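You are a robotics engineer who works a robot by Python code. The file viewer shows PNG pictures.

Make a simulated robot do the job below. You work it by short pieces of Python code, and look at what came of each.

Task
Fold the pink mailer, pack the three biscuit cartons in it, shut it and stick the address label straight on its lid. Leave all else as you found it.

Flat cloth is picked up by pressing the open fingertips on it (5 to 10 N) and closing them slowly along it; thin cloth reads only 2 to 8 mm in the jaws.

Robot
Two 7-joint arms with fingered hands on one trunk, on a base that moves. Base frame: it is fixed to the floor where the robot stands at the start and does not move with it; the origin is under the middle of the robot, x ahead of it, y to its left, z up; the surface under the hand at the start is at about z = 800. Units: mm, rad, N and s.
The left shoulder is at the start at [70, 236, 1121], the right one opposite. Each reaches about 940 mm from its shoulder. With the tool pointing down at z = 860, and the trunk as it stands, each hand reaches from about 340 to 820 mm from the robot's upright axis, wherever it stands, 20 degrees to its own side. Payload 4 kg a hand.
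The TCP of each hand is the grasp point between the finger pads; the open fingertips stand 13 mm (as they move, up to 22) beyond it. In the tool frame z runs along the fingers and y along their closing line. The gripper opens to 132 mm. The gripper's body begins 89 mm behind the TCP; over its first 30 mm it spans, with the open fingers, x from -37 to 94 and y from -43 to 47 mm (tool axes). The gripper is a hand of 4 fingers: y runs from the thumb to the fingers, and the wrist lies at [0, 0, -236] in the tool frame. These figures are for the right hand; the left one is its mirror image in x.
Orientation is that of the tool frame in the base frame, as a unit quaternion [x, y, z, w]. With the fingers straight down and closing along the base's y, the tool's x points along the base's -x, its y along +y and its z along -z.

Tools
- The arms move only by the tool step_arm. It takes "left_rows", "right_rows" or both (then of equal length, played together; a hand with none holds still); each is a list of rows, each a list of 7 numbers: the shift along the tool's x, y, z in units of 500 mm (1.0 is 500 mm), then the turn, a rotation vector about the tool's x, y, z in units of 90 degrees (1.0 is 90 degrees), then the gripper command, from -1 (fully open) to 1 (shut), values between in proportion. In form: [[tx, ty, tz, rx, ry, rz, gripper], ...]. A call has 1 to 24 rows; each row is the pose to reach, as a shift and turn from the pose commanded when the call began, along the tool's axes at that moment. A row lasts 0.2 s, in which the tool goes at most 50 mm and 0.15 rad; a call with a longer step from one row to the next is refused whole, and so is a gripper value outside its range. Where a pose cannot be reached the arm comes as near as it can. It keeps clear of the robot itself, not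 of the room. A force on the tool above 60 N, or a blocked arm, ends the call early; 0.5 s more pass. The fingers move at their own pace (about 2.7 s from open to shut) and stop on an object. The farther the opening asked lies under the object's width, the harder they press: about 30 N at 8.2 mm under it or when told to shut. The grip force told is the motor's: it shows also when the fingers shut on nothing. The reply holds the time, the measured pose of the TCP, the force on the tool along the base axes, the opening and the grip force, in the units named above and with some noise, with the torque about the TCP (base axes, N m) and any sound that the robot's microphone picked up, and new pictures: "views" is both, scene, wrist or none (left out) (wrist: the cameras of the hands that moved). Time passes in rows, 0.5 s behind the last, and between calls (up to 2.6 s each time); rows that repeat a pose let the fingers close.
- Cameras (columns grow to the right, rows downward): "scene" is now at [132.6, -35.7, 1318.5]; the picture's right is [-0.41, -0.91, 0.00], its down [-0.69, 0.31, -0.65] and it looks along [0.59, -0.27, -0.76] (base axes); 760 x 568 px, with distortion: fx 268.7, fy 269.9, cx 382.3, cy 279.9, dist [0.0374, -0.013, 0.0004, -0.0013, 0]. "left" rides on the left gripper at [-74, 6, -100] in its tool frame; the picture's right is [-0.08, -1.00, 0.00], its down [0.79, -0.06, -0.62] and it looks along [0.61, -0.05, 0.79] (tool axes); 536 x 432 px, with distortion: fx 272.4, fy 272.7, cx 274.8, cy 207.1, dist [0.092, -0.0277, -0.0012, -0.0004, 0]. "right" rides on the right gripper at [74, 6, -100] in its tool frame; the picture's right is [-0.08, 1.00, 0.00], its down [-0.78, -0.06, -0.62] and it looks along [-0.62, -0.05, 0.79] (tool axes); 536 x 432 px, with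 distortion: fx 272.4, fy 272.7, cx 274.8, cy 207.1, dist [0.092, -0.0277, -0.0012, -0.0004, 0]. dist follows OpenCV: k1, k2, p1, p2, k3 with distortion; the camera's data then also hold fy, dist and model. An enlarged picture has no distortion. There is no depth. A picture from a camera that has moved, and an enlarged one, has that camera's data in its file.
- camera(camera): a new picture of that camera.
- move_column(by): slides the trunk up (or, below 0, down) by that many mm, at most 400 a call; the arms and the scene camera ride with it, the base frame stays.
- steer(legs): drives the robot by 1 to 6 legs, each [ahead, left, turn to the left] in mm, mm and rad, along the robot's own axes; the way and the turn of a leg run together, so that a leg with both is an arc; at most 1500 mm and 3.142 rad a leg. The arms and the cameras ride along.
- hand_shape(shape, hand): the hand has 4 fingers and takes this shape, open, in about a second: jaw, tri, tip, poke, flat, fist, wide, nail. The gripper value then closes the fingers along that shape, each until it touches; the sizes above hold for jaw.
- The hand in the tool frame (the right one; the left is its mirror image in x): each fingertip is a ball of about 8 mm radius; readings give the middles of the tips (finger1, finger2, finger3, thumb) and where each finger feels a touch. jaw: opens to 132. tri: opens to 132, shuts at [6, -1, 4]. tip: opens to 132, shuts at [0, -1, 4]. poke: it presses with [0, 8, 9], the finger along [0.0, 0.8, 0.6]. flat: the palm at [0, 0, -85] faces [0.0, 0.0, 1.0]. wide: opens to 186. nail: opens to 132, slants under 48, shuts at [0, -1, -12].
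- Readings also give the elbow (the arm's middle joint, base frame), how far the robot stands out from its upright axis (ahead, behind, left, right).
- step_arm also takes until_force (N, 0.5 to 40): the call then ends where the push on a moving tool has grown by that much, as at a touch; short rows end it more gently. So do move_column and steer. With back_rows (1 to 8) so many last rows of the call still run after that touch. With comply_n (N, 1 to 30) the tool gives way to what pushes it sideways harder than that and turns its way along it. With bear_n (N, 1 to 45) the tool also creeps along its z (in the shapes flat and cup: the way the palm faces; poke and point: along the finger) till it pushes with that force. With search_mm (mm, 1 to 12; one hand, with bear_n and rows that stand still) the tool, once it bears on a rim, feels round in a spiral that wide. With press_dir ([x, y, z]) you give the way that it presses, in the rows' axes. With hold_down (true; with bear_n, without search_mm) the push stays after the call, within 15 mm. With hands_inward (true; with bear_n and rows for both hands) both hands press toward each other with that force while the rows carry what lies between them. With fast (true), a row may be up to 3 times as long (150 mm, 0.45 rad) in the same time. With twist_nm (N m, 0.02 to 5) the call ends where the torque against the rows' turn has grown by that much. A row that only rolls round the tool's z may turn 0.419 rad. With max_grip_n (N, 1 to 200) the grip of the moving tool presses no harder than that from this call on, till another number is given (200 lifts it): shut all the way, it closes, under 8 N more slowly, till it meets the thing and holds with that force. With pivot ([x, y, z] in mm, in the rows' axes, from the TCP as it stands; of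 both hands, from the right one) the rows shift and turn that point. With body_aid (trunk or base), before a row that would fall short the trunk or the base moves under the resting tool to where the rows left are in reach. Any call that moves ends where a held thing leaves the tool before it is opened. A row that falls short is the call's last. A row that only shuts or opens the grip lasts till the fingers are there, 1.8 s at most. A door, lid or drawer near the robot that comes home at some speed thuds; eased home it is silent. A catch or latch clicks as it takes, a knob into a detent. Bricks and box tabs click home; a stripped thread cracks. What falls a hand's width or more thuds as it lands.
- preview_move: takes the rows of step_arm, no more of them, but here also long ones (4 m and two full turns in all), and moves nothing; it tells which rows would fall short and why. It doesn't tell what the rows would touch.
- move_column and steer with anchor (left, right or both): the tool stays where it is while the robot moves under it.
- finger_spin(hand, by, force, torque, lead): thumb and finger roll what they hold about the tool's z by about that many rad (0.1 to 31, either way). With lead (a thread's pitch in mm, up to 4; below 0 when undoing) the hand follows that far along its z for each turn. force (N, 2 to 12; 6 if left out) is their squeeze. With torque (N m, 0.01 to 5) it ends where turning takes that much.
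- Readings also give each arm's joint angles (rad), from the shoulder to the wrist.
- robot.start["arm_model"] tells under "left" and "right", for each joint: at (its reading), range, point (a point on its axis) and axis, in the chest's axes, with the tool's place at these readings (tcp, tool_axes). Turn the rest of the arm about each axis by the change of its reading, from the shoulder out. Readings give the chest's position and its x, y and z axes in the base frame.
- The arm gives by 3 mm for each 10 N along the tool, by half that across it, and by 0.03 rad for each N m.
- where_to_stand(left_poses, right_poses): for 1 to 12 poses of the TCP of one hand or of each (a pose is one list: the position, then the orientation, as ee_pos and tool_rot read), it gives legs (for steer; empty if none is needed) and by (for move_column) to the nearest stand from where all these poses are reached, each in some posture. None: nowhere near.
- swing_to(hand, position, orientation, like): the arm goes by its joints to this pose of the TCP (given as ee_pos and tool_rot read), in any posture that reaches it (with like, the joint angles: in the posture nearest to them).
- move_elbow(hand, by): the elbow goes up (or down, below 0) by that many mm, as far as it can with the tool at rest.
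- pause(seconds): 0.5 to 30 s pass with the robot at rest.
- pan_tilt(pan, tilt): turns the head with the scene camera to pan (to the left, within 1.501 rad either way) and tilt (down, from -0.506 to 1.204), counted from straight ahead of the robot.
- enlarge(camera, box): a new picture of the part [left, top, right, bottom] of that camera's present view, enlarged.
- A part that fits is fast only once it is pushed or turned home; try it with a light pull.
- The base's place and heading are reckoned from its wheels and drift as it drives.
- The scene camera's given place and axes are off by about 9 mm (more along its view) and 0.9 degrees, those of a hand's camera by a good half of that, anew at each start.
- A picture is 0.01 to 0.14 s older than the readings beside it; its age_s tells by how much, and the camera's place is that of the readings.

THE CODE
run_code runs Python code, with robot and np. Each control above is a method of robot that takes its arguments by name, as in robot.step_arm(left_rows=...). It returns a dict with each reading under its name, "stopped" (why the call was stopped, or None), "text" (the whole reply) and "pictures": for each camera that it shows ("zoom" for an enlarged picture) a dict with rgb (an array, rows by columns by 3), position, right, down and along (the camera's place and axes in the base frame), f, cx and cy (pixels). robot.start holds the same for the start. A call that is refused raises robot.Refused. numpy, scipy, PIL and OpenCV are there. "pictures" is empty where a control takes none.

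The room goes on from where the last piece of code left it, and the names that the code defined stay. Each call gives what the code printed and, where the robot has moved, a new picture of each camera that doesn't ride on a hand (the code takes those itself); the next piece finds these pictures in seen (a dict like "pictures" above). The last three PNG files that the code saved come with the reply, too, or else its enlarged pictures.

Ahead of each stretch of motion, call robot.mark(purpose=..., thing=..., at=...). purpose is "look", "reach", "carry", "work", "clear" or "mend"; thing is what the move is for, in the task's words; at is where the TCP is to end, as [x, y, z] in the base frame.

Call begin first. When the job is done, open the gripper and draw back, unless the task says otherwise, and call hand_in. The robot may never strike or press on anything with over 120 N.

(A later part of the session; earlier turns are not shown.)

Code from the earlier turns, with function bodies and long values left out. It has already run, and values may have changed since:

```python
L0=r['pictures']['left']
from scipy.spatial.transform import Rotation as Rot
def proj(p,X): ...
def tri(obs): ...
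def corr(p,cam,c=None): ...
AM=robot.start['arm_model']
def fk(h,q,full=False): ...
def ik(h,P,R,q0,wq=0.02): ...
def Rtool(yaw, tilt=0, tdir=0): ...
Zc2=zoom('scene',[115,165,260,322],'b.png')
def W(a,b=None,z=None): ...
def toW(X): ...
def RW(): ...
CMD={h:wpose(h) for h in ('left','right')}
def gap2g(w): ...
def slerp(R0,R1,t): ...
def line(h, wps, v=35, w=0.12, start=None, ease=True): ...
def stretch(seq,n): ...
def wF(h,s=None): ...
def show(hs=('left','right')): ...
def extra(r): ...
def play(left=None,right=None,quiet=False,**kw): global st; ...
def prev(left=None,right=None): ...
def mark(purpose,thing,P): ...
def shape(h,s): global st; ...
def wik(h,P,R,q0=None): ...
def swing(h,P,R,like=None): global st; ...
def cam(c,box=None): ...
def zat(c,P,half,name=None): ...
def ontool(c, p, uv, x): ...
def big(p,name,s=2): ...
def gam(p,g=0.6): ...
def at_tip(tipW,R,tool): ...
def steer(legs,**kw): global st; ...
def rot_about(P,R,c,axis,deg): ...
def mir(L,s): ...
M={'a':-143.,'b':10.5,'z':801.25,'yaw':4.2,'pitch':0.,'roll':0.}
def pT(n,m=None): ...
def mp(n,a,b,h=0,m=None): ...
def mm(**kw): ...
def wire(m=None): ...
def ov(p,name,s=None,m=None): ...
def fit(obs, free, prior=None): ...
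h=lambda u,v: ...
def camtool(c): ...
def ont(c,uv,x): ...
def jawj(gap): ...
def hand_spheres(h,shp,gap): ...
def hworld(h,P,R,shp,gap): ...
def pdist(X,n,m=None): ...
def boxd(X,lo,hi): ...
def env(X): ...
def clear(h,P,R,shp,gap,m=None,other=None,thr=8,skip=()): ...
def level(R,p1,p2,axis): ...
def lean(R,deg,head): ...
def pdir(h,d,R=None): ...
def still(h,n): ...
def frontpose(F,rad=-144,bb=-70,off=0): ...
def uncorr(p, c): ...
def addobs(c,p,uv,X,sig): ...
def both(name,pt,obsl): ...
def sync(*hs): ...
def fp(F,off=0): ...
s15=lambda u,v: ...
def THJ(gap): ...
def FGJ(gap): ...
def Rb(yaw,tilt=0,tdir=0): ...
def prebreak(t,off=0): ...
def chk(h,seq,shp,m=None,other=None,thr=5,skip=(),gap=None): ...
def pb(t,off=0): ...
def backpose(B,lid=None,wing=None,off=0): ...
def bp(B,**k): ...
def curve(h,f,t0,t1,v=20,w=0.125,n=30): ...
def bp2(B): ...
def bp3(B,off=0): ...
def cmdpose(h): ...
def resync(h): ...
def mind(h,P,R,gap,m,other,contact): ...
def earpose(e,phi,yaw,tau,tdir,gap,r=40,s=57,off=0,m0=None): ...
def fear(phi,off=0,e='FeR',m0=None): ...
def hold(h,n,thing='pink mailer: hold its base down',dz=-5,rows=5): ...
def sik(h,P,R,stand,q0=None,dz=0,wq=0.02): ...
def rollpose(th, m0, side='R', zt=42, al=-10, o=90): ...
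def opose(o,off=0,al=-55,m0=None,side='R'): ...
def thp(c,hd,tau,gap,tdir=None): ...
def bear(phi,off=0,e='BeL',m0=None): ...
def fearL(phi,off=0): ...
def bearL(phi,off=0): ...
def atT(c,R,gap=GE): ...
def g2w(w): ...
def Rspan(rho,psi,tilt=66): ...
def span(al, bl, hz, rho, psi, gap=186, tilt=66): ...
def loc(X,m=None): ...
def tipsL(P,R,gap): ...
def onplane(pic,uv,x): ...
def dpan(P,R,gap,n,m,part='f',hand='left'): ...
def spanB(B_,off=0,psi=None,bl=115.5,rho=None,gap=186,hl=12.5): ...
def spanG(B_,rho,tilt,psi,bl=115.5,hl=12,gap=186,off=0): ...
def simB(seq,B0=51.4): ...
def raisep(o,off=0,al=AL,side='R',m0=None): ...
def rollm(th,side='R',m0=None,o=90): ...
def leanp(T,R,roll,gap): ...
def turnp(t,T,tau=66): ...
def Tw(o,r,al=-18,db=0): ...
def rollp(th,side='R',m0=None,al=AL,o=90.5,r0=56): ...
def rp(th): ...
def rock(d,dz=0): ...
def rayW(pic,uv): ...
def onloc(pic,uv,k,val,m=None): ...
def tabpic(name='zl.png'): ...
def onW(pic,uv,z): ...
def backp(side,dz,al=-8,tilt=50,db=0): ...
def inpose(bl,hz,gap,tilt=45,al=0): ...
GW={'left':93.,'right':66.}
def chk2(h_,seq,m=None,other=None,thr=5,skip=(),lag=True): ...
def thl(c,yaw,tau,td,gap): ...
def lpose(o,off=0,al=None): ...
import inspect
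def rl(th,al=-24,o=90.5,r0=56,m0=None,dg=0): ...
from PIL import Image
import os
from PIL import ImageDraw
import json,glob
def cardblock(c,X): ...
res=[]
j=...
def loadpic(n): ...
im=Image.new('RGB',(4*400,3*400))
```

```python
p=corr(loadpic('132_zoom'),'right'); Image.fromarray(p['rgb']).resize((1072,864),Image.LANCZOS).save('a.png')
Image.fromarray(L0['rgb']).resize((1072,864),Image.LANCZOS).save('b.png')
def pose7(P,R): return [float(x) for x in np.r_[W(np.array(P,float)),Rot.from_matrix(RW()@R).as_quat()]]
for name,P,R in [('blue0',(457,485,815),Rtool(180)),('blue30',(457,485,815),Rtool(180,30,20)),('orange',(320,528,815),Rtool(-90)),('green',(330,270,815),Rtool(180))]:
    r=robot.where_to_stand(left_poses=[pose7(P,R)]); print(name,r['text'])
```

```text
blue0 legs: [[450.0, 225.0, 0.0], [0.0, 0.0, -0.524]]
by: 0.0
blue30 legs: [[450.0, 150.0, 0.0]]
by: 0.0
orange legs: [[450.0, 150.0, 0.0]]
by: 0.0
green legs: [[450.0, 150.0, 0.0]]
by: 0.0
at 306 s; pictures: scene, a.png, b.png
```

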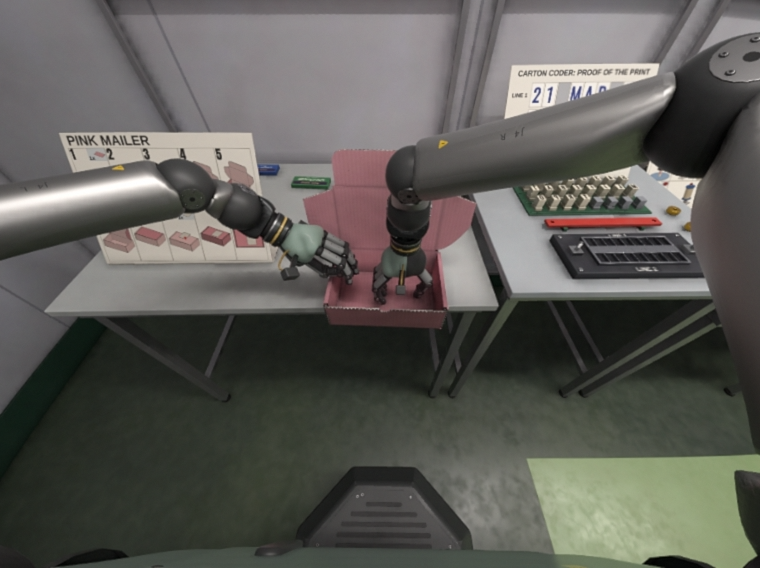

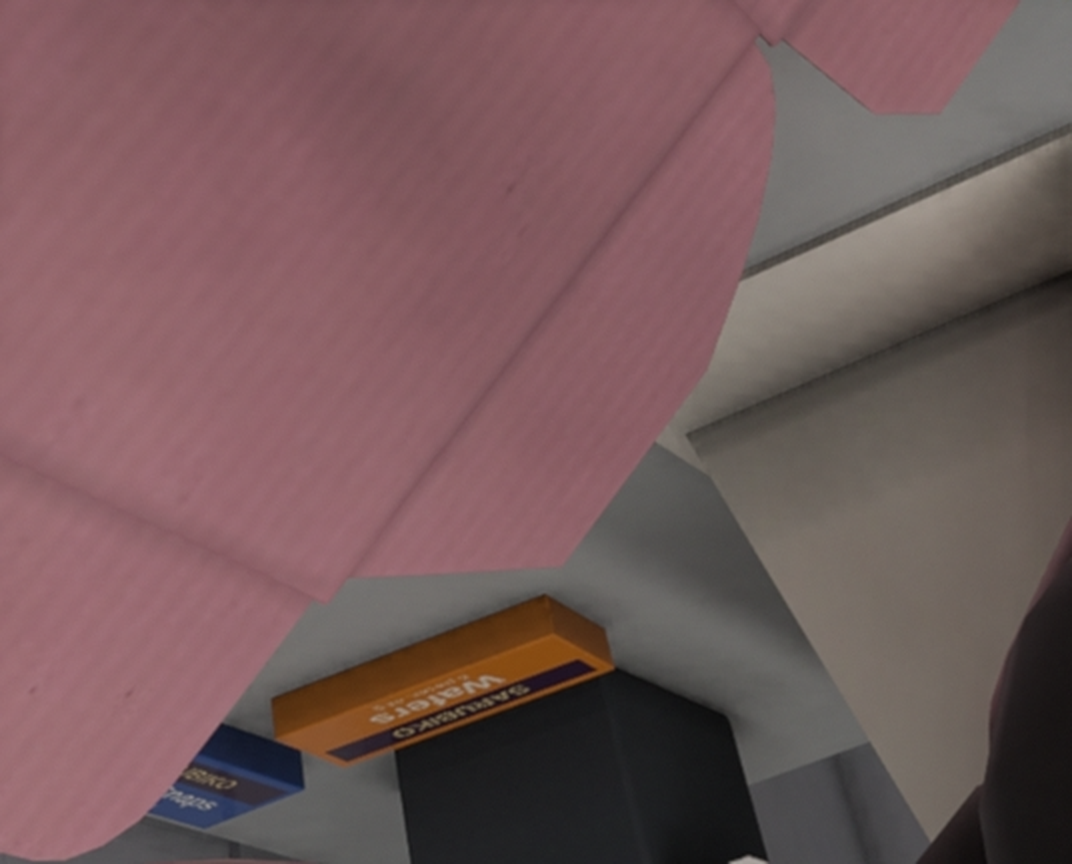

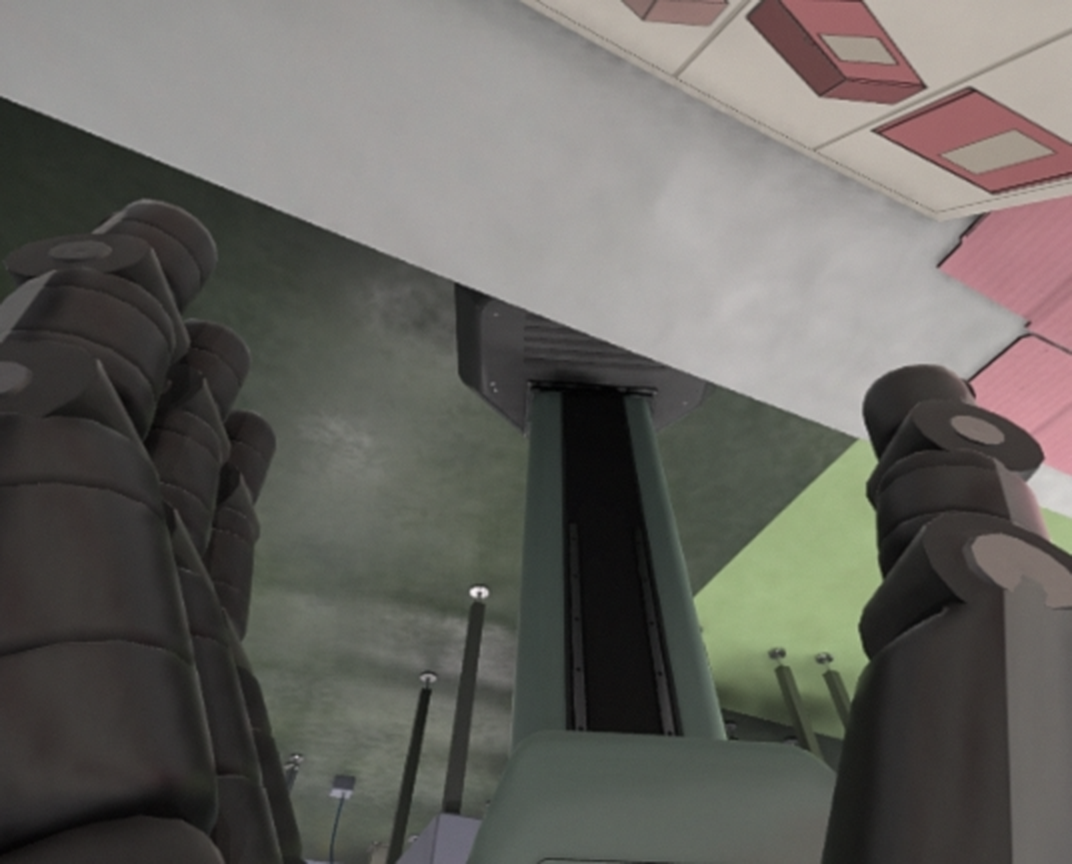

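```python
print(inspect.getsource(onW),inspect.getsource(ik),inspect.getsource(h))
for nm,uv,z in [('or bot near-right',(546,596),800),('or bot far-right',(272,699),800),('or bot near-left',(606,629),800),('or top near-right',(553,631),822),('or top far-right',(274,738),822),('or top far-left',(340,766),822),('or top near-left',(614,669),822),
   ('disp bot near-right',(612,664),800),('disp bot near-left',(729,715),800),('blue top near-left',(303,786),822),('blue top far-left',(205,827),822),('blue bot near-left',(300,755),800),('disp white',(748,856),880),('disp white',(748,856),860)]:
    print(nm,onW(p,h(*uv),z).round())
for z in (150,200,250,300): print('col foot',z,W(onW(L0,h(590,388),z)).round(), W(onW(L0,h(530,388),z)).round(),W(onW(L0,h(655,390),z)).round())
for z in (800,850,900,950): print('torso',z,W(onW(L0,h(640,735),z)).round(),W(onW(L0,h(545,733),z)).round(),W(onW(L0,h(790,743),z)).round())
ps=cam('scene')
for nm,uv in [('left leg foot',(227,400)),('right leg foot',(432,395)),('table2 leg',(452,395))]: print(nm,onW(ps,uv,0).round())
for nm,uv in [('base front L',(352,467)),('base front R',(416,467)),('base side L',(298,533)),('base side R',(472,533))]: print(nm,onW(ps,uv,180).round())
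```

```text
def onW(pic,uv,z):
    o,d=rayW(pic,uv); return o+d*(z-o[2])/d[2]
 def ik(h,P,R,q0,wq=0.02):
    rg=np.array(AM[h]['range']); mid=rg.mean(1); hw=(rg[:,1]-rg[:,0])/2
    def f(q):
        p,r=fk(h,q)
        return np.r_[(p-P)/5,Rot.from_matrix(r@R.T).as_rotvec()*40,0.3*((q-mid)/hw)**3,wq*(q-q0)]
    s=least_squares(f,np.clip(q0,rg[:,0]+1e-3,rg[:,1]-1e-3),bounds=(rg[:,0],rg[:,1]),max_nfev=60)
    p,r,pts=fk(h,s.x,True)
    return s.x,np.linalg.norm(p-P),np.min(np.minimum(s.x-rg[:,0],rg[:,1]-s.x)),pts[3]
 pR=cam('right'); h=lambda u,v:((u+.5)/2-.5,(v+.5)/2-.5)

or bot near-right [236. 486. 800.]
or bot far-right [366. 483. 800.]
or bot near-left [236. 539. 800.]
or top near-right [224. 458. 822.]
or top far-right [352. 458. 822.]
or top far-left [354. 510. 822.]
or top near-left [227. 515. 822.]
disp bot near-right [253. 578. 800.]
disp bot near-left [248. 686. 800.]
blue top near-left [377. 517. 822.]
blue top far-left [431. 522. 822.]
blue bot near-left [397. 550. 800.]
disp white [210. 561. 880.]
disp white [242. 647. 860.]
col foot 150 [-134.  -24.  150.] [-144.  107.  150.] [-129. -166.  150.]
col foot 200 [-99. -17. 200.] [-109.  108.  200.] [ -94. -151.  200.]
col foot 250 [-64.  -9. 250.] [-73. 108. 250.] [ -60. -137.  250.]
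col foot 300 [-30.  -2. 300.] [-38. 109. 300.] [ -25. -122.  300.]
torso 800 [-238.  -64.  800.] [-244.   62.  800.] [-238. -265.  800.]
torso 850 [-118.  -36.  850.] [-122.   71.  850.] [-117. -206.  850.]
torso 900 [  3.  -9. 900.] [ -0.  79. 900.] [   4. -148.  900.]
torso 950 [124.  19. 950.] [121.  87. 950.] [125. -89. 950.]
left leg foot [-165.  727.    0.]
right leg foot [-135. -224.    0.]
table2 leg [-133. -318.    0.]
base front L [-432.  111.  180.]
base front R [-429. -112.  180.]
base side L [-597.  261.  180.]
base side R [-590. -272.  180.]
at 308 s; pictures: none, as the robot has not moved
```

```python
def armpts(h_,q,stand,dz=0):
    a,b,hd=stand; C=Rot.from_euler('z',-hd,degrees=True).as_matrix(); c=np.array([a,b,1124.5+dz])+C.T@np.array([5,0,0])
    p,r,pts=fk(h_,q,True); pts=np.array(pts); wr=p+r@np.array([0,0,-236.])
    return [c+C.T@x for x in (pts[1],pts[3],wr,p+r@np.array([0,0,-140.]))]
def armclear(h_,q,stand,dz=0):
    S,E,Wr,Hn=armpts(h_,q,stand,dz); t=np.linspace(0,1,15)[:,None]; out=[]
    for A_,B_,rad in ((S,E,65),(E,Wr,50),(Wr,Hn,45)):
        d=env(A_+(B_-A_)*t); out.append(min(d['card'].min(),d['table'].min())-rad)
    return np.round(out)
qL0=np.array([2,.3,-2.1,1.8,-1.1,.3,1.2])
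tests=[('green',(330,270,812),Rtool(180)),('orange',(300,512,812),Rtool(-90)),('blue0',(425,485,812),Rtool(180)),('blue10',(425,485,812),Rtool(180,10,0)),('blue10/20',(425,485,812),Rtool(180,22,60)),('box',(270,40,815),Rtool(-100))]
for stand in [(-260,145,-12),(-260,145,0),(-260,200,-20),(-300,145,-15),(-230,145,-12)]:
  for dz in (0,80):
    print(stand,dz)
    for nm,P,R in tests:
        q,e,mg,el=sik('left',P,R,stand,qL0,dz); print('   ',nm,'e %.1f mg %.2f'%(e,mg),q.round(2),el.round(),armclear('left',q,stand,dz))
```

```text
(-260, 145, -12) 0
    green e 0.0 mg 0.29 [ 2.   0.7 -2.2  1.7 -1.2  0.3 -0.3] [ 170.  488. 1220.] [ 74. 105. 107.]
    orange e 0.0 mg 0.08 [ 2.   1.2 -2.2  1.7 -1.4  0.1  0.7] [  55.  646. 1172.] [ 63.  29. 107.]
    blue0 e 0.0 mg 0.19 [ 1.9  0.8 -2.2  1.2 -1.3  0.4 -1.1] [ 150.  544. 1187.] [ 54.  85. 107.]
    blue10 e 0.0 mg 0.23 [ 1.9  1.  -2.   1.4 -1.2  0.1 -1. ] [ 114.  595. 1168.] [ 44.  54. 105.]
    blue10/20 e 0.0 mg 0.16 [ 1.9  0.8 -2.2  1.5 -1.3 -0.1 -0.8] [ 151.  539. 1197.] [61. 88. 97.]
    box e 0.0 mg 0.36 [ 1.9  0.1 -2.1  1.5 -1.1  0.4  1.5] [ 185.  297. 1231.] [ 77. 126. 110.]
(-260, 145, -12) 80
    green e 0.0 mg 0.32 [ 1.7  0.7 -2.1  1.6 -1.1  0.1 -0.4] [ 183.  486. 1237.] [107. 118. 107.]
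    orange e 0.0 mg 0.19 [ 1.7  1.2 -2.   1.7 -1.3  0.   0.6] [  64.  643. 1209.] [ 94.  50. 107.]
    blue0 e 0.0 mg 0.26 [ 1.7  0.8 -2.1  1.1 -1.2  0.3 -1.1] [ 158.  541. 1213.] [ 90. 109. 107.]
    blue10 e 0.0 mg 0.32 [ 1.6  1.  -1.9  1.3 -1.1 -0.  -1. ] [ 121.  592. 1197.] [ 76.  77. 105.]
    blue10/20 e 0.0 mg 0.22 [ 1.7  0.8 -2.1  1.4 -1.2 -0.2 -0.8] [ 160.  538. 1215.] [ 92. 104.  97.]
    box e 0.0 mg 0.35 [ 1.7  0.1 -2.1  1.4 -1.1  0.2  1.4] [ 199.  292. 1243.] [111. 140. 110.]
(-260, 145, 0) 0
    green e 0.0 mg 0.34 [ 1.9  0.3 -2.1  1.5 -1.1  0.4 -0.4] [ 137.  462. 1222.] [ 86.  91. 107.]
    orange e 0.0 mg 0.22 [ 2.   0.8 -2.2  1.6 -1.2  0.3  0.7] [  49.  625. 1203.] [ 94.  43. 107.]
    blue0 e 0.0 mg 0.24 [ 1.8  0.4 -2.3  0.8 -1.2  0.6 -1.1] [ 136.  497. 1179.] [ 52.  73. 107.]
    blue10 e 0.0 mg 0.30 [ 1.8  0.6 -2.   1.2 -1.2  0.2 -1. ] [ 103.  566. 1177.] [ 54.  56. 105.]
    blue10/20 e 0.0 mg 0.21 [ 1.8  0.5 -2.2  1.2 -1.2  0.  -0.8] [ 129.  508. 1193.] [64. 75. 97.]
    box e 0.0 mg 0.20 [ 1.9 -0.2 -2.1  1.3 -1.1  0.5  1.3] [ 134.  283. 1216.] [ 81. 103. 110.]
(-260, 145, 0) 80
    green e 0.0 mg 0.34 [ 1.7  0.3 -2.1  1.4 -1.1  0.2 -0.5] [ 150.  461. 1237.] [111. 103. 107.]
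    orange e 0.0 mg 0.28 [ 1.7  0.9 -2.1  1.5 -1.2  0.1  0.6] [  60.  625. 1226.] [111.  57. 107.]
    blue0 e 0.0 mg 0.28 [ 1.6  0.4 -2.2  0.7 -1.2  0.5 -1.2] [ 143.  489. 1200.] [ 79.  93. 107.]
    blue10 e 0.0 mg 0.35 [ 1.6  0.6 -1.9  1.1 -1.1  0.1 -1.1] [ 109.  563. 1198.] [ 76.  73. 105.]
    blue10/20 e 0.0 mg 0.24 [ 1.6  0.5 -2.1  1.1 -1.2 -0.1 -0.9] [ 136.  509. 1206.] [85. 87. 97.]
    box e 0.0 mg 0.18 [ 1.7 -0.2 -2.   1.1 -1.1  0.3  1.2] [ 145.  279. 1226.] [102. 114. 110.]
(-260, 200, -20) 0
    green e 0.0 mg 0.27 [ 2.   0.7 -2.2  1.8 -1.2  0.2 -0.2] [ 205.  510. 1218.] [ 63. 122. 107.]
    orange e 0.0 mg 0.00 [ 2.1  1.4 -2.2  1.9 -1.5  0.1  0.8] [  80.  687. 1154.] [ 37.  25. 107.]
    blue0 e 0.0 mg 0.15 [ 2.   1.  -2.2  1.4 -1.3  0.3 -0.9] [ 168.  596. 1185.] [ 48.  91. 107.]
    blue10 e 0.0 mg 0.18 [ 1.9  1.2 -2.   1.6 -1.3  0.  -0.8] [ 137.  639. 1160.] [ 34.  56. 105.]
    blue10/20 e 0.0 mg 0.12 [ 2.   0.9 -2.3  1.6 -1.4 -0.1 -0.6] [ 181.  571. 1202.] [ 57. 107.  97.]
    box e 0.0 mg 0.36 [ 1.9  0.1 -2.1  1.5 -1.1  0.4  1.6] [ 207.  304. 1230.] [ 69. 133. 110.]
(-260, 200, -20) 80
    green e 0.0 mg 0.30 [ 1.7  0.7 -2.1  1.7 -1.2  0.1 -0.3] [ 218.  506. 1236.] [103. 134. 107.]
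    orange e 0.0 mg 0.14 [ 1.6  1.4 -1.8  1.8 -1.3 -0.1  0.8] [  88.  683. 1197.] [ 77.  53. 107.]
    blue0 e 0.0 mg 0.24 [ 1.7  1.  -2.   1.3 -1.2  0.2 -0.9] [ 177.  592. 1214.] [ 90. 119. 107.]
    blue10 e 0.0 mg 0.29 [ 1.6  1.2 -1.8  1.5 -1.2 -0.1 -0.9] [ 143.  635. 1195.] [ 75.  86. 105.]
    blue10/20 e 0.0 mg 0.18 [ 1.7  0.9 -2.1  1.5 -1.3 -0.2 -0.6] [ 191.  569. 1222.] [ 96. 124.  97.]
    box e 0.0 mg 0.35 [ 1.7  0.1 -2.1  1.4 -1.1  0.2  1.5] [ 220.  297. 1242.] [107. 147. 110.]
(-300, 145, -15) 0
    green e 0.0 mg 0.27 [ 1.9  0.7 -2.2  1.6 -1.2  0.3 -0.4] [ 147.  472. 1213.] [ 76.  91. 107.]
    orange e 0.0 mg 0.08 [ 2.   1.2 -2.2  1.6 -1.4  0.1  0.6] [  44.  626. 1172.] [ 67.  26. 107.]
    blue0 e 0.0 mg 0.18 [ 1.8  0.8 -2.3  0.9 -1.3  0.5 -1.1] [ 140.  505. 1178.] [ 49.  73. 107.]
    blue10 e 0.0 mg 0.24 [ 1.8  1.  -2.   1.2 -1.2  0.1 -1.1] [ 103.  569. 1165.] [ 43.  47. 105.]
    blue10/20 e 0.0 mg 0.16 [ 1.9  0.8 -2.2  1.3 -1.3 -0.1 -0.9] [ 133.  518. 1184.] [56. 71. 97.]
    box e 0.0 mg 0.35 [ 1.9  0.1 -2.1  1.4 -1.1  0.4  1.4] [ 158.  290. 1224.] [ 81. 114. 110.]
(-300, 145, -15) 80
    green e 0.0 mg 0.31 [ 1.7  0.7 -2.1  1.5 -1.2  0.1 -0.5] [ 158.  470. 1232.] [106. 105. 107.]
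    orange e 0.0 mg 0.20 [ 1.7  1.2 -2.   1.5 -1.3  0.1  0.6] [  53.  623. 1208.] [ 97.  47. 107.]
    blue0 e 0.0 mg 0.25 [ 1.6  0.8 -2.1  0.8 -1.2  0.3 -1.2] [ 148.  499. 1203.] [ 82.  97. 107.]
    blue10 e 0.0 mg 0.33 [ 1.6  1.  -1.9  1.2 -1.1  0.  -1.1] [ 109.  564. 1194.] [ 72.  70. 105.]
    blue10/20 e 0.0 mg 0.22 [ 1.6  0.8 -2.   1.2 -1.2 -0.2 -0.9] [ 140.  516. 1204.] [83. 87. 97.]
    box e 0.0 mg 0.34 [ 1.7  0.1 -2.1  1.3 -1.1  0.2  1.3] [ 170.  285. 1238.] [110. 128. 110.]
(-230, 145, -12) 0
    green e 0.0 mg 0.29 [ 2.   0.7 -2.2  1.8 -1.2  0.2 -0.3] [ 193.  501. 1222.] [ 67. 117. 107.]
    orange e 0.0 mg 0.03 [ 2.   1.3 -2.1  1.9 -1.4  0.1  0.7] [  62.  662. 1161.] [ 49.  24. 107.]
    blue0 e 0.0 mg 0.18 [ 1.9  0.9 -2.2  1.3 -1.3  0.3 -1. ] [ 160.  572. 1190.] [ 53.  92. 107.]
    blue10 e 0.0 mg 0.21 [ 1.9  1.1 -2.   1.6 -1.2  0.  -0.9] [ 124.  616. 1166.] [ 40.  56. 105.]
    blue10/20 e 0.0 mg 0.15 [ 2.   0.9 -2.3  1.6 -1.3 -0.1 -0.7] [ 168.  556. 1203.] [ 60. 101.  97.]
    box e 0.0 mg 0.37 [ 1.9  0.1 -2.1  1.6 -1.1  0.3  1.6] [ 214.  301. 1237.] [ 72. 141. 110.]
(-230, 145, -12) 80
    green e 0.0 mg 0.32 [ 1.7  0.7 -2.1  1.8 -1.1  0.1 -0.3] [ 208.  499. 1239.] [106. 130. 107.]
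    orange e 0.0 mg 0.17 [ 1.6  1.3 -1.9  1.8 -1.3 -0.   0.7] [  72.  658. 1204.] [ 87.  50. 107.]
    blue0 e 0.0 mg 0.25 [ 1.7  0.9 -2.1  1.3 -1.2  0.2 -1. ] [ 169.  569. 1216.] [ 92. 116. 107.]
    blue10 e 0.0 mg 0.31 [ 1.6  1.1 -1.9  1.5 -1.1 -0.1 -1. ] [ 131.  612. 1197.] [ 76.  82. 105.]
    blue10/20 e 0.0 mg 0.20 [ 1.7  0.9 -2.1  1.5 -1.3 -0.2 -0.7] [ 178.  556. 1221.] [ 96. 117.  97.]
    box e 0.0 mg 0.36 [ 1.7  0.1 -2.1  1.6 -1.1  0.2  1.5] [ 229.  295. 1248.] [110. 155. 110.]
at 308 s; pictures: none, as the robot has not moved
```

```python
def wingp(side,m,gam_=35,u=104,w=36,gap=0,back=0,over=0,push=0):
    s=1 if side=='L' else -1; n='w'+side
    R_,t_=pT(n,m); c=mp(n,154+u-push,s*(112.5+w),0,m)
    if over: R_=pT(n,dict(m,**{n:m[n]+over}))[0]
    g=np.radians(gam_); z=-(np.cos(g)*R_[:,0]+np.sin(g)*s*R_[:,1]); y=R_[:,2]
    R=np.c_[np.cross(y,z),y,z]
    return c-(4.5+back)*z,R,gap2g(gap)
qR0=np.array([2,.3,-2.1,1.8,-1.1,.3,1.2])
def trywing(stand,box,dz,gam_=35):
    print(stand,box,dz)
    for side,hn in (('L','left'),('R','right')):
        q=qL0*[1,1,1,1,1,1,0]
        for om,lid in ((0,0),(45,0),(92,0),(92,25),(92,48)):
            m=mm(a=box[0],b=box[1],yaw=box[2],lid=lid,wL=om,wR=om,tuck=35)
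            P,R,g=wingp(side,m,gam_)
            q,e,mg,el=sik(hn,P,R,stand,q,dz)
            print('  ',side,om,lid,P.round(),'e %.1f mg %.2f'%(e,mg),q.round(1),el.round(),armclear(hn,q,stand,dz),clear(hn,P,R,'jaw',3,m,thr=6,skip=[('w'+side,k) for k in ('ftip','thtip','f0','th0')]))
trywing((-290,145,-10),(260,45,-10),80)
trywing((-290,145,-10),(260,45,-10),0)
print(AM['left']['range'])
```

```text
(-290, 145, -10) (260, 45, -10) 80
   L 0 0 [378. 179. 983.] e 0.0 mg 0.46 [ 1.8  0.6 -2.   1.2 -1.   0.8 -0.7] [ 146.  472. 1276.] [142. 169. 251.] {}
   L 45 0 [349. 172. 985.] e 0.0 mg 0.48 [ 1.8  0.8 -1.7  1.8 -1.   0.1  0.2] [ 110.  555. 1252.] [128. 133. 168.] {}
   L 92 0 [333. 146. 986.] e 0.0 mg 0.34 [ 2.1  0.4 -2.   1.9 -1.1 -0.2  1.5] [ 131.  431. 1351.] [192. 156. 168.] {}
   L 92 25 [290. 154. 963.] e 0.0 mg 0.23 [ 2.1  0.2 -2.3  2.3 -1.2 -0.8  2.1] [ 135.  361. 1357.] [194.  72.  80.] {}
   L 92 48 [262. 158. 928.] e 0.0 mg 0.17 [ 1.4  0.6 -2.   2.2 -0.9 -1.8  1.3] [ 146.  470. 1131.] [ 16. -36.  66.] {}
   R 0 0 [ 325. -119.  985.] e 0.0 mg 0.45 [ 1.9  0.6 -2.   1.2 -1.   0.9 -0.7] [   8. -309. 1280.] [347. 329. 255.] {}
   R 45 0 [ 301. -103.  987.] e 0.0 mg 0.47 [ 1.8  0.8 -1.7  1.8 -1.   0.1  0.2] [ -54. -376. 1256.] [347. 338. 261.] {}
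   R 92 0 [295. -73. 988.] e 0.0 mg 0.33 [ 2.1  0.4 -2.1  1.9 -1.1 -0.2  1.5] [   7. -267. 1354.] [347. 330. 264.] {}
   R 92 25 [251. -65. 965.] e 0.0 mg 0.23 [ 2.1  0.2 -2.3  2.3 -1.2 -0.8  2.1] [  35. -204. 1359.] [347. 249. 199.] {}
   R 92 48 [223. -61. 929.] e 0.0 mg 0.18 [ 1.4  0.6 -2.   2.3 -0.9 -1.8  1.3] [   6. -312. 1134.] [274. 126. 112.] {}
(-290, 145, -10) (260, 45, -10) 0
   L 0 0 [378. 179. 983.] e 0.0 mg 0.44 [ 2.   0.5 -2.1  1.1 -1.   1.  -0.7] [ 133.  463. 1247.] [103. 140. 251.] {}
   L 45 0 [349. 172. 985.] e 0.0 mg 0.43 [ 2.   0.8 -1.8  1.8 -1.   0.2  0.3] [ 100.  549. 1227.] [ 99. 114. 168.] {}
   L 92 0 [333. 146. 986.] e 0.0 mg 0.32 [ 2.3  0.4 -2.1  1.9 -1.1  0.   1.5] [ 100.  433. 1324.] [158. 147. 168.] {}
   L 92 25 [290. 154. 963.] e 0.0 mg 0.20 [ 2.3  0.3 -2.2  2.3 -1.2 -0.6  2. ] [  96.  392. 1338.] [166.  67.  80.] {}
   L 92 48 [262. 158. 928.] e 12.1 mg 0.00 [ 2.3 -0.4 -2.6  2.4 -1.5 -0.9  3. ] [  47.  171. 1307.] [174.  66.  71.] {}
   R 0 0 [ 325. -119.  985.] e 0.0 mg 0.44 [ 2.   0.5 -2.1  1.1 -1.   1.  -0.7] [  -1. -296. 1251.] [268. 329. 255.] {}
   R 45 0 [ 301. -103.  987.] e 0.0 mg 0.42 [ 2.   0.8 -1.8  1.8 -1.   0.2  0.3] [ -63. -366. 1231.] [268. 338. 261.] {}
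   R 92 0 [295. -73. 988.] e 0.0 mg 0.31 [ 2.3  0.4 -2.1  1.9 -1.2  0.   1.5] [ -24. -258. 1326.] [268. 330. 264.] {}
   R 92 25 [251. -65. 965.] e 0.0 mg 0.19 [ 2.3  0.3 -2.2  2.3 -1.2 -0.6  2. ] [ -13. -220. 1340.] [268. 249. 199.] {}
   R 92 48 [223. -61. 929.] e 11.9 mg 0.00 [ 2.3 -0.4 -2.6  2.4 -1.5 -0.9  3. ] [  18.    6. 1308.] [268. 159. 134.] {}
[[-1.15192, 2.96706], [-0.40143, 2.56563], [-2.56563, 2.56563], [0.03491, 2.51327], [-1.46608, 1.46608], [-2.00713, 2.00713], [-3.00197, 3.00197]]
at 308 s; pictures: none, as the robot has not moved
```

```python
def trywing(stand,box,dz,gam_=25,lids=(18,28,38),tuck=30,verbose=True):
    out=[]
    for side,hn in (('L','left'),):
        q=qL0*[1,1,1,1,1,1,0]
        for om,lid in [(0,0),(45,0),(92,0)]+[(92,l) for l in lids]:
            m=mm(a=box[0],b=box[1],yaw=box[2],lid=lid,wL=om,wR=om,tuck=tuck)
            P,R,g=wingp(side,m,gam_)
            q,e,mg,el=sik(hn,P,R,stand,q,dz,wq=0.3)
            print('  ',side,om,lid,P.round(),'e %.1f mg %.2f'%(e,mg),q.round(1),el.round(),armclear(hn,q,stand,dz),clear(hn,P,R,'jaw',3,m,thr=8,skip=[('w'+side,k) for k in ('ftip','thtip','f0','th0')]))
for stand,d,dz in [((-290,145,-15),590,80),((-290,145,-15),590,150),((-320,145,-15),630,80),((-290,180,-20),620,80)]:
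    hd=np.radians(stand[2]); box=(stand[0]+d*np.cos(hd),stand[1]+d*np.sin(hd),stand[2]-2); print(stand,np.round(box),dz)
    trywing(stand,box,dz)
    for nm,P,R in tests[:4]+[('box',(box[0],box[1],815),Rtool(-90+box[2]))]:
        q,e,mg,el=sik('left',P,R,stand,qL0,dz); print('   ',nm,'e %.1f mg %.2f'%(e,mg),armclear('left',q,stand,dz),end='')
    print()
```

```text
(-290, 145, -15) [280.  -8. -17.] 80
   L 0 0 [413. 110. 984.] e 0.0 mg 0.20 [ 1.9  0.3 -2.4  0.9 -0.8  1.1 -0.7] [ 173.  348. 1309.] [157. 209. 265.] {}
   L 45 0 [384. 107. 986.] e 0.0 mg 0.52 [ 2.   0.6 -2.   1.5 -0.9  0.4  0.2] [ 160.  440. 1316.] [164. 200. 253.] {}
   L 92 0 [366.  84. 987.] e 0.0 mg 0.31 [ 2.   0.4 -2.   1.6 -1.2  0.1  1.2] [ 162.  373. 1338.] [175. 203. 252.] {'lid:f0': 7.9, 'lid:ftip': 5.4}
   L 92 18 [334.  93. 972.] e 0.0 mg 0.36 [ 2.   0.5 -2.   2.  -1.1 -0.4  1.5] [ 162.  409. 1327.] [169. 140. 169.] {'lid:f0': 7.9, 'lid:ftip': 5.4}
   L 92 28 [319.  98. 960.] e 0.0 mg 0.33 [ 1.9  0.5 -2.1  2.1 -1.1 -0.7  1.6] [ 169.  405. 1311.] [159.  99. 127.] {'lid:f0': 7.9, 'lid:ftip': 5.4}
   L 92 38 [306. 102. 945.] e 0.0 mg 0.22 [ 1.9  0.4 -2.2  2.2 -1.2 -1.   1.9] [ 178.  374. 1290.] [144.  65. 101.] {'lid:f0': 7.9, 'lid:ftip': 5.4}
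    green e 0.0 mg 0.31 [106. 109. 107.]    orange e 0.0 mg 0.19 [ 95.  47. 107.]    blue0 e 0.0 mg 0.25 [ 85. 101. 107.]    blue10 e 0.0 mg 0.32 [ 73.  72. 105.]    box e 0.0 mg 0.33 [108. 143. 110.]
(-290, 145, -15) [280.  -8. -17.] 150
   L 0 0 [413. 110. 984.] e 0.0 mg 0.24 [ 1.8  0.3 -2.3  0.9 -0.8  1.  -0.7] [ 183.  347. 1337.] [198. 233. 265.] {}
   L 45 0 [384. 107. 986.] e 0.0 mg 0.56 [ 1.8  0.6 -2.   1.5 -0.9  0.3  0.2] [ 172.  440. 1341.] [202. 215. 253.] {}
   L 92 0 [366.  84. 987.] e 0.0 mg 0.33 [ 1.8  0.4 -2.   1.6 -1.1 -0.1  1.2] [ 179.  373. 1354.] [209. 214. 252.] {'lid:f0': 7.9, 'lid:ftip': 5.4}
   L 92 18 [334.  93. 972.] e 0.0 mg 0.39 [ 1.8  0.5 -2.   1.9 -1.1 -0.6  1.4] [ 180.  409. 1333.] [196. 143. 169.] {'lid:f0': 7.9, 'lid:ftip': 5.4}
   L 92 28 [319.  98. 960.] e 0.0 mg 0.39 [ 1.7  0.5 -2.   2.1 -1.1 -0.9  1.4] [ 183.  415. 1301.] [173.  97. 127.] {'lid:f0': 7.9, 'lid:ftip': 5.4}
   L 92 38 [306. 102. 945.] e 0.0 mg 0.41 [ 1.6  0.5 -2.   2.1 -1.  -1.3  1.3] [ 181.  425. 1256.] [139.  48. 101.] {'lid:f0': 7.9, 'lid:ftip': 5.4}
    green e 0.0 mg 0.34 [130. 115. 107.]    orange e 0.0 mg 0.31 [123.  63. 107.]    blue0 e 0.0 mg 0.32 [109. 117. 107.]    blue10 e 0.0 mg 0.41 [ 97.  90. 105.]    box e 0.0 mg 0.32 [129. 150. 110.]
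(-320, 145, -15) [289. -18. -17.] 80
   L 0 0 [422. 100. 984.] e 0.1 mg 0.00 [ 1.9  0.2 -2.6  0.7 -0.5  1.3 -0.5] [ 146.  304. 1284.] [148. 179. 265.] {}
   L 45 0 [393.  97. 986.] e 0.0 mg 0.39 [ 2.   0.5 -2.2  1.3 -0.8  0.5  0.2] [ 134.  402. 1325.] [178. 199. 265.] {}
   L 92 0 [374.  73. 987.] e 0.0 mg 0.35 [ 2.   0.3 -2.1  1.4 -1.1  0.1  1.1] [ 134.  348. 1334.] [183. 200. 265.] {'lid:f0': 7.9, 'lid:ftip': 5.4}
   L 92 18 [343.  83. 972.] e 0.0 mg 0.41 [ 2.   0.5 -2.   1.9 -1.1 -0.4  1.3] [ 137.  402. 1319.] [174. 140. 180.] {'lid:f0': 7.9, 'lid:ftip': 5.4}
   L 92 28 [328.  87. 960.] e 0.0 mg 0.40 [ 1.9  0.5 -2.   2.  -1.1 -0.7  1.4] [ 143.  413. 1293.] [155.  97. 138.] {'lid:f0': 7.9, 'lid:ftip': 5.4}
   L 92 38 [315.  91. 945.] e 0.0 mg 0.40 [ 1.8  0.5 -2.   2.1 -1.1 -1.   1.5] [ 150.  418. 1250.] [122.  50. 111.] {'lid:f0': 7.9, 'lid:ftip': 5.4}
    green e 0.0 mg 0.30 [105.  97. 107.]    orange e 0.0 mg 0.21 [101.  46. 107.]    blue0 e 0.0 mg 0.27 [ 73.  87. 107.]    blue10 e 0.0 mg 0.33 [ 70.  67. 105.]    box e 0.0 mg 0.30 [111. 136. 110.]
(-290, 180, -20) [293. -32. -22.] 80
   L 0 0 [436.  74. 984.] e 0.1 mg 0.05 [ 1.9  0.2 -2.5  0.8 -0.6  1.2 -0.5] [ 188.  308. 1293.] [143. 200. 265.] {}
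   L 45 0 [407.  73. 986.] e 0.0 mg 0.43 [ 2.   0.5 -2.1  1.4 -0.9  0.5  0.2] [ 185.  406. 1323.] [160. 218. 270.] {}
   L 92 0 [386.  52. 987.] e 0.0 mg 0.34 [ 2.   0.3 -2.   1.5 -1.1  0.1  1.2] [ 180.  349. 1335.] [167. 216. 273.] {'lid:f0': 7.9, 'lid:ftip': 5.4}
   L 92 18 [355.  64. 972.] e 0.0 mg 0.40 [ 2.   0.5 -2.   1.9 -1.1 -0.4  1.4] [ 186.  398. 1321.] [159. 155. 193.] {'lid:f0': 7.9, 'lid:ftip': 5.4}
   L 92 28 [341.  70. 960.] e 0.0 mg 0.39 [ 1.9  0.5 -2.   2.  -1.1 -0.7  1.5] [ 193.  405. 1296.] [144. 111. 146.] {'lid:f0': 7.9, 'lid:ftip': 5.4}
   L 92 38 [328.  74. 945.] e 0.0 mg 0.35 [ 1.8  0.5 -2.   2.1 -1.1 -1.   1.5] [ 202.  404. 1257.] [119.  65. 114.] {'lid:f0': 7.9, 'lid:ftip': 5.4}
    green e 0.0 mg 0.30 [104. 118. 107.]    orange e 0.0 mg 0.16 [ 84.  48. 107.]    blue0 e 0.0 mg 0.24 [ 88. 108. 107.]    blue10 e 0.0 mg 0.31 [ 73.  77. 105.]    box e 0.0 mg 0.31 [103. 145. 110.]
at 308 s; pictures: none, as the robot has not moved
```

```python
p0c=corr(robot.start['pictures']['scene'],'scene')
print('bottom-left',onW(p0c,h(1170,424),825).round(),'base back-left',onW(p0c,h(1105,362),825).round())
print('top-left',tri([(p0c,h(1219,177)),(ps,(511,66))]))
print('top-right',tri([(p0c,h(1516,173)),(ps,(658,65))]))
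print('type tray near-left',onW(p0c,h(1283,517),828).round(),onW(p0c,h(1207,440),828).round())
print('table back right',onW(p0c,h(1022,384),800).round(),'back mid',onW(p0c,h(690,397),800).round())
```

```text
bottom-left [ 327. -397.  825.] base back-left [ 513. -382.  825.]
top-left (array([ 677.1, -896.2, 1111.4]), array([1., 1.]))
top-right (array([  553.8, -1331.3,  1105.4]), array([1.9, 1.9]))
type tray near-left [ 120. -429.  828.] [ 282. -426.  828.]
table back right [ 492. -237.  800.] back mid [480. 350. 800.]
at 308 s; pictures: none, as the robot has not moved
```

```python
def G(h_,gap): return float(np.clip(1-gap/GW[h_],-1,1))
print(GW)
mark('clear','pink mailer: left side wall (trunk rises for the reach over the card)',CMD['left'][0]+[0,0,100])
st=robot.move_column(by=100,anchor='right'); extra(st)
resync('left'); 
print(st['text'])
show()
```

```text
{'left': 93.0, 'right': 66.0}
  >> right_still pressing with: 26 | right_touch: [[23.8, 41.5, 14.4], [0.5, 39.1, 13.6], [-23.0, 40.3, 14.3], [1.4, -43.4, 13.3]]
clock: 310.1
left_ee_pos: [267.7, -274.2, 988.3]
left_tool_rot: [0.895, -0.181, -0.082, 0.4]
left_contact_force: [0.5, 0.9, -0.8]
left_moment: [0.0, -0.01, -0.01]
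left_finger_gap: 0.1
left_finger_force: 29.9
left_shape: wide
left_fingertips: [[-22.8, -0.3, 3.1], [0.3, 10.1, 7.7], [23.8, 0.2, 3.1], [-0.4, -1.1, 1.0]]
left_joint angles: [1.737, 0.89, -1.869, 1.799, -0.656, 0.553, 1.101]
left_elbow: [197.8, 189.7, 1254.0]
right_ee_pos: [227.7, -379.8, 816.0]
right_tool_rot: [0.199, 0.98, 0.006, 0.002]
right_contact_force: [-1.3, 2.6, 27.0]
right_still pressing with: 26
right_moment: [0.2, -0.06, 0.02]
right_finger_gap: 60.7
right_finger_force: 0.1
right_shape: jaw
right_fingertips: [[23.1, 39.3, 4.4], [0.3, 39.2, 5.0], [-23.0, 38.8, 5.5], [-0.4, -38.7, 3.1]]
right_touch: [[23.8, 41.5, 14.4], [0.5, 39.1, 13.6], [-23.0, 40.3, 14.3], [1.4, -43.4, 13.3]]
right_joint angles: [1.778, 0.122, -2.213, 1.522, -0.948, 0.234, 1.443]
right_elbow: [32.2, -538.7, 1278.4]
trunk travel left (down, up): [-703.0, 237.0]
robot x, y, heading: [-266.7, -158.8, -0.359]
stands out: [598.0, 288.0, 566.0, 327.0]
chest position: [-261.1, -154.3, 1224.4]
chest axes: [[0.9345, -0.3561, -0.0011], [0.3561, 0.9345, -0.0014], [0.0015, 0.0009, 1.0]]
head pan, tilt: [0.002, 0.878]
left P [-160.    77.9  988.3] err [-0.   0.  -1.3] rerr 0.2 F [ 0.1  1.  -0.8] gap 0.1 gf 29.9 q [1.737, 0.89, -1.869, 1.799, -0.656, 0.553, 1.101]
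    tips [[-182.9, 76.6, 986.1], [-160.1, 65.4, 990.7], [-136.3, 74.6, 986.3], [-160.4, 77.9, 986.8]]
right P [-159.7  -35.   816. ] err [ 1.2  2.4 11.4] rerr 0.7 F [-2.1  2.  27. ] gap 60.7 gf 0.1 q [1.778, 0.122, -2.213, 1.522, -0.948, 0.234, 1.443]
    tips [[-181.4, 5.1, 812.1], [-158.6, 4.2, 811.5], [-135.3, 3.0, 811.0], [-160.7, -73.7, 812.4]]
at 310 s; pictures: scene
```

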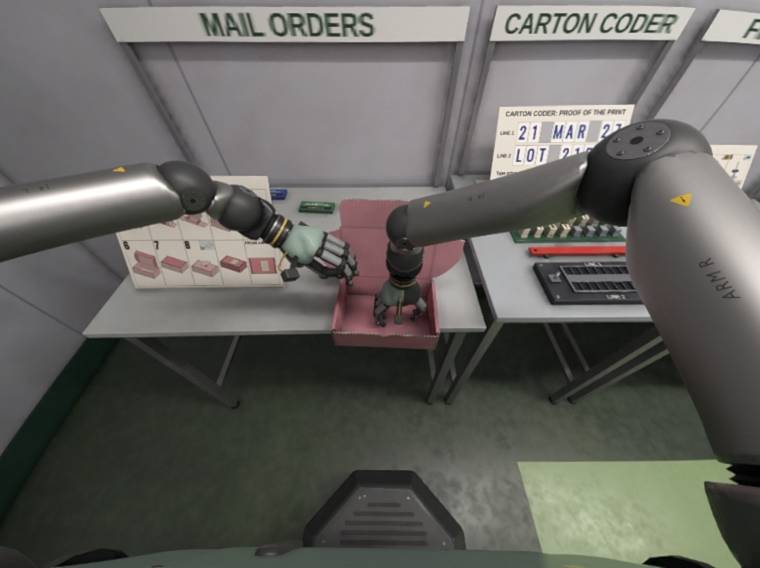

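```python
Lr=(np.array([-140,276,1105.]),Rtool(195),G('left',80))
sl=line('left',[(np.array([-165,150,1050.]),slerp(CMD['left'][1],Lr[1],0.35),G('left',20)),Lr],v=35,w=0.13)
Pr,Rr=CMD['right']
sr=line('right',[(np.array([Pr[0]+1,Pr[1]+1,812.0]),Rr),(np.array([Pr[0]+46,Pr[1]+1,812.0]),Rr)],v=6)
n=max(len(sl),len(sr)); sl=stretch(sl,n); sr=stretch(sr,n)
chk2('left',sl,lambda i:mm(a=M['a']+sr[i][0][0]-Pr[0]),lambda i:('right',sr[i][0],Rr,'jaw',66),thr=12)
print(n); prev(left=sl)
mark('carry','pink mailer: slide it onto the table, towards the cartons',sr[-1][0])
r=play(left=sl,right=sr)
ps=cam('scene'); M['a']+=45; ov(ps,'s.png'); zat('scene',mp('base',0,0,60),100,'z.png');
```

```text
14
every row is in reach
left fingertips at the last pose, as now bent (base frame): [[361.0, -73.0, 1102.0], [346.0, -95.0, 1097.0], [356.0, -119.0, 1102.0], [357.0, -96.0, 1104.0]]
  >> right_touch: [[21.6, 41.6, 13.9], [-0.1, 40.8, 14.3], [-23.8, 41.0, 14.2], [-1.7, -47.5, 14.4]] | left joints allow a turn about the tool's z of: [2.618, -3.491] | right joints allow a turn about the tool's z of: [1.92, -4.538]
left P [-141.   274.6 1103.7] err [-1.  -1.4 -1.3] rerr 0.4 F [ 0.4 -0.4 -0.7] gap 78.6 gf 0.1 q [2.473, 0.522, -2.447, 1.63, -1.208, 0.731, -0.412]
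    tips [[-192.5, 284.5, 1099.5], [-186.8, 262.5, 1098.5], [-180.9, 241.6, 1099.3], [-93.4, 287.3, 1099.4]]
right P [-115.9  -33.8  817.7] err [-1.1  2.6  5.7] rerr 0.4 F [-2.5 -0.2  9.9] gap 64.3 gf 0.6 q [1.754, 0.058, -2.236, 1.316, -0.962, 0.335, 1.337]
    tips [[-137.6, 6.3, 813.7], [-114.2, 6.1, 812.8], [-91.8, 5.7, 813.0], [-117.9, -76.2, 813.5]]
at 316 s; pictures: scene, s.png, z.png
```

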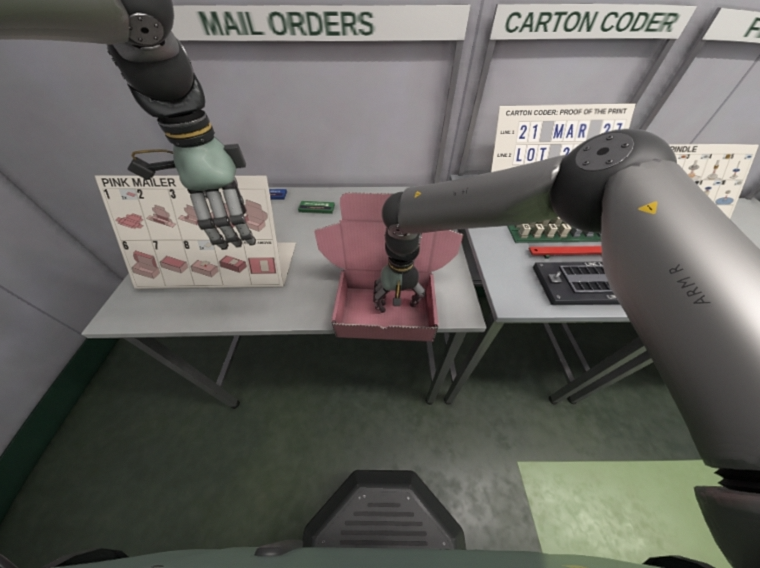

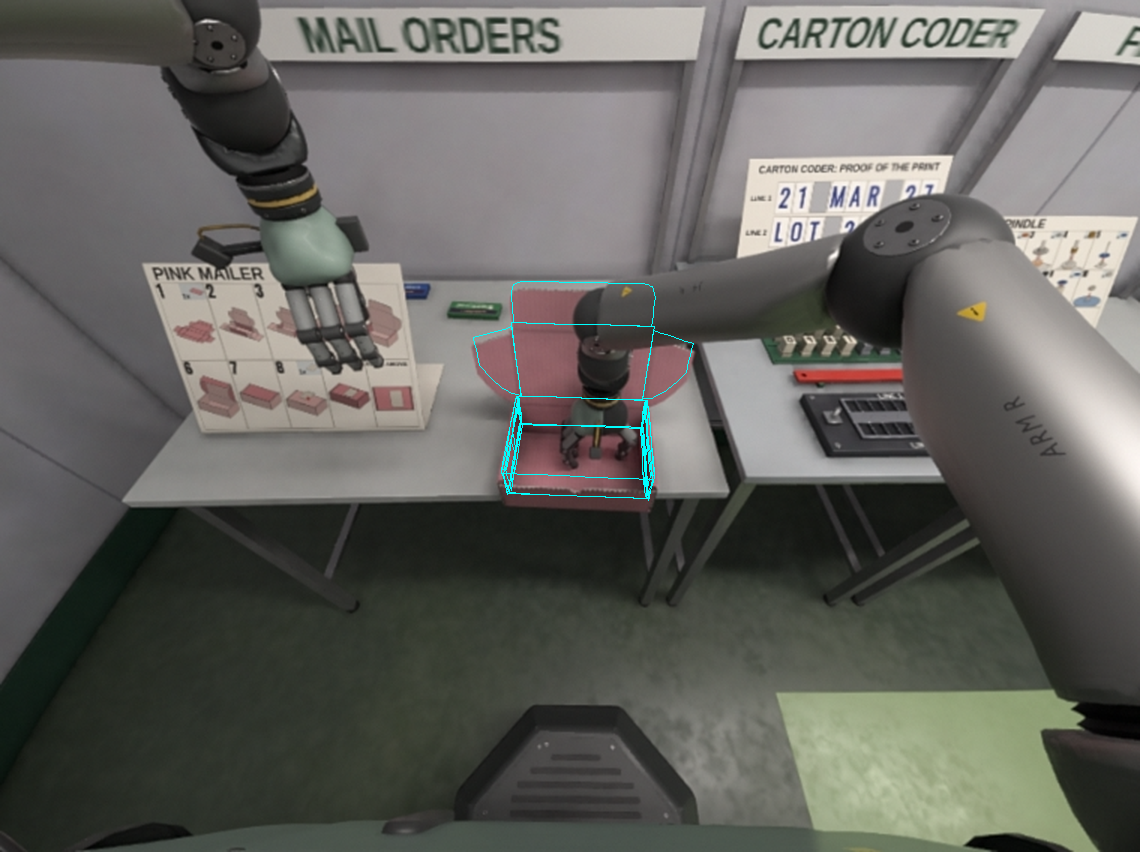

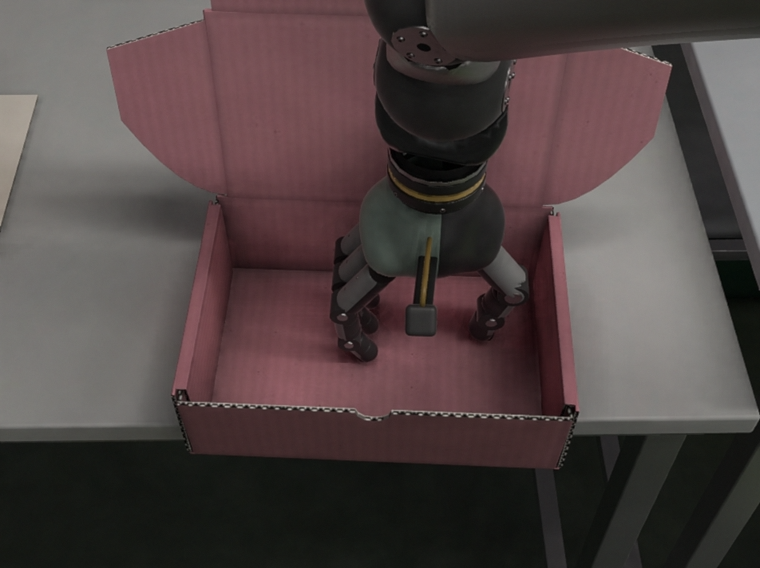

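```python
z=zat('scene',mp('base',0,0,60),100)
M['a']-=22
obs=[(z,(107,48),'wL',280,178),(z,(121,121),'wL',222,178),(z,(671,63),'wR',280,-178),(z,(656,137),'wR',222,-178),(z,(175,401),'F',-154.5,120),(z,(575,418),'F',-154.5,-120),(z,(189,453),'F',-78.5,120),(z,(562,468),'F',-78.5,-120)]
fit(obs,['a','b','yaw','B','F'])
ov(z,'z.png',s=1.5)
def pushp(da=0,tl=17):
    R=Rb(105.3,tl,0); J=jawj(66)
    f3=np.array([-23,J[0][0],J[0][1]]); th=np.array([0,J[3][0],J[3][1]])
    c=mp('base',78.5-1.25-8+1+da,0,17); return at_tip(c,R,(f3+th)/2),R,gap2g(66)
P,R,g=pushp(); print(P.round(1),clear('right',P,R,'jaw',66,M,thr=8))
J=jawj(66); print(loc(np.array([P+R@np.array([-23,*J[0]]),P+R@np.array([0,*J[3]])])).round(1))
print(wik('right',P,R))
```

```text
{'a': -140.4, 'b': -0.8, 'yaw': -2.0, 'B': 83.6, 'F': 85.9}
res mm [-0.6 -0.4  0.3 -0.3  1.   0.2 -0.9  0.2  1.8  0.7 -1.4 -0.3  4.7  0.4 -4.5  0.2]
[-82.4  -4.7 819.4] {'base:f0': 3.2, 'base:ftip': -5.3, 'base:thtip': 7.7, 'B:f0': 5.7, 'B:ftip': 0.8, 'B:th0': 3.9, 'B:th1': 7.3, 'B:thtip': 0.9, 'table:f0': 5.8, 'table:ftip': -2.7}
[[ 70.3  43.5  17. ]
 [ 70.2 -43.5  17. ]]
(array([ 1.6,  0.1, -2. ,  1.4, -1.1, -0.2,  1. ]), np.float64(0.0021132183318586825), np.float64(0.34530814905233287), array([-279.9, -242.2, 1220.6]))
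at 316 s; pictures: z.png
```

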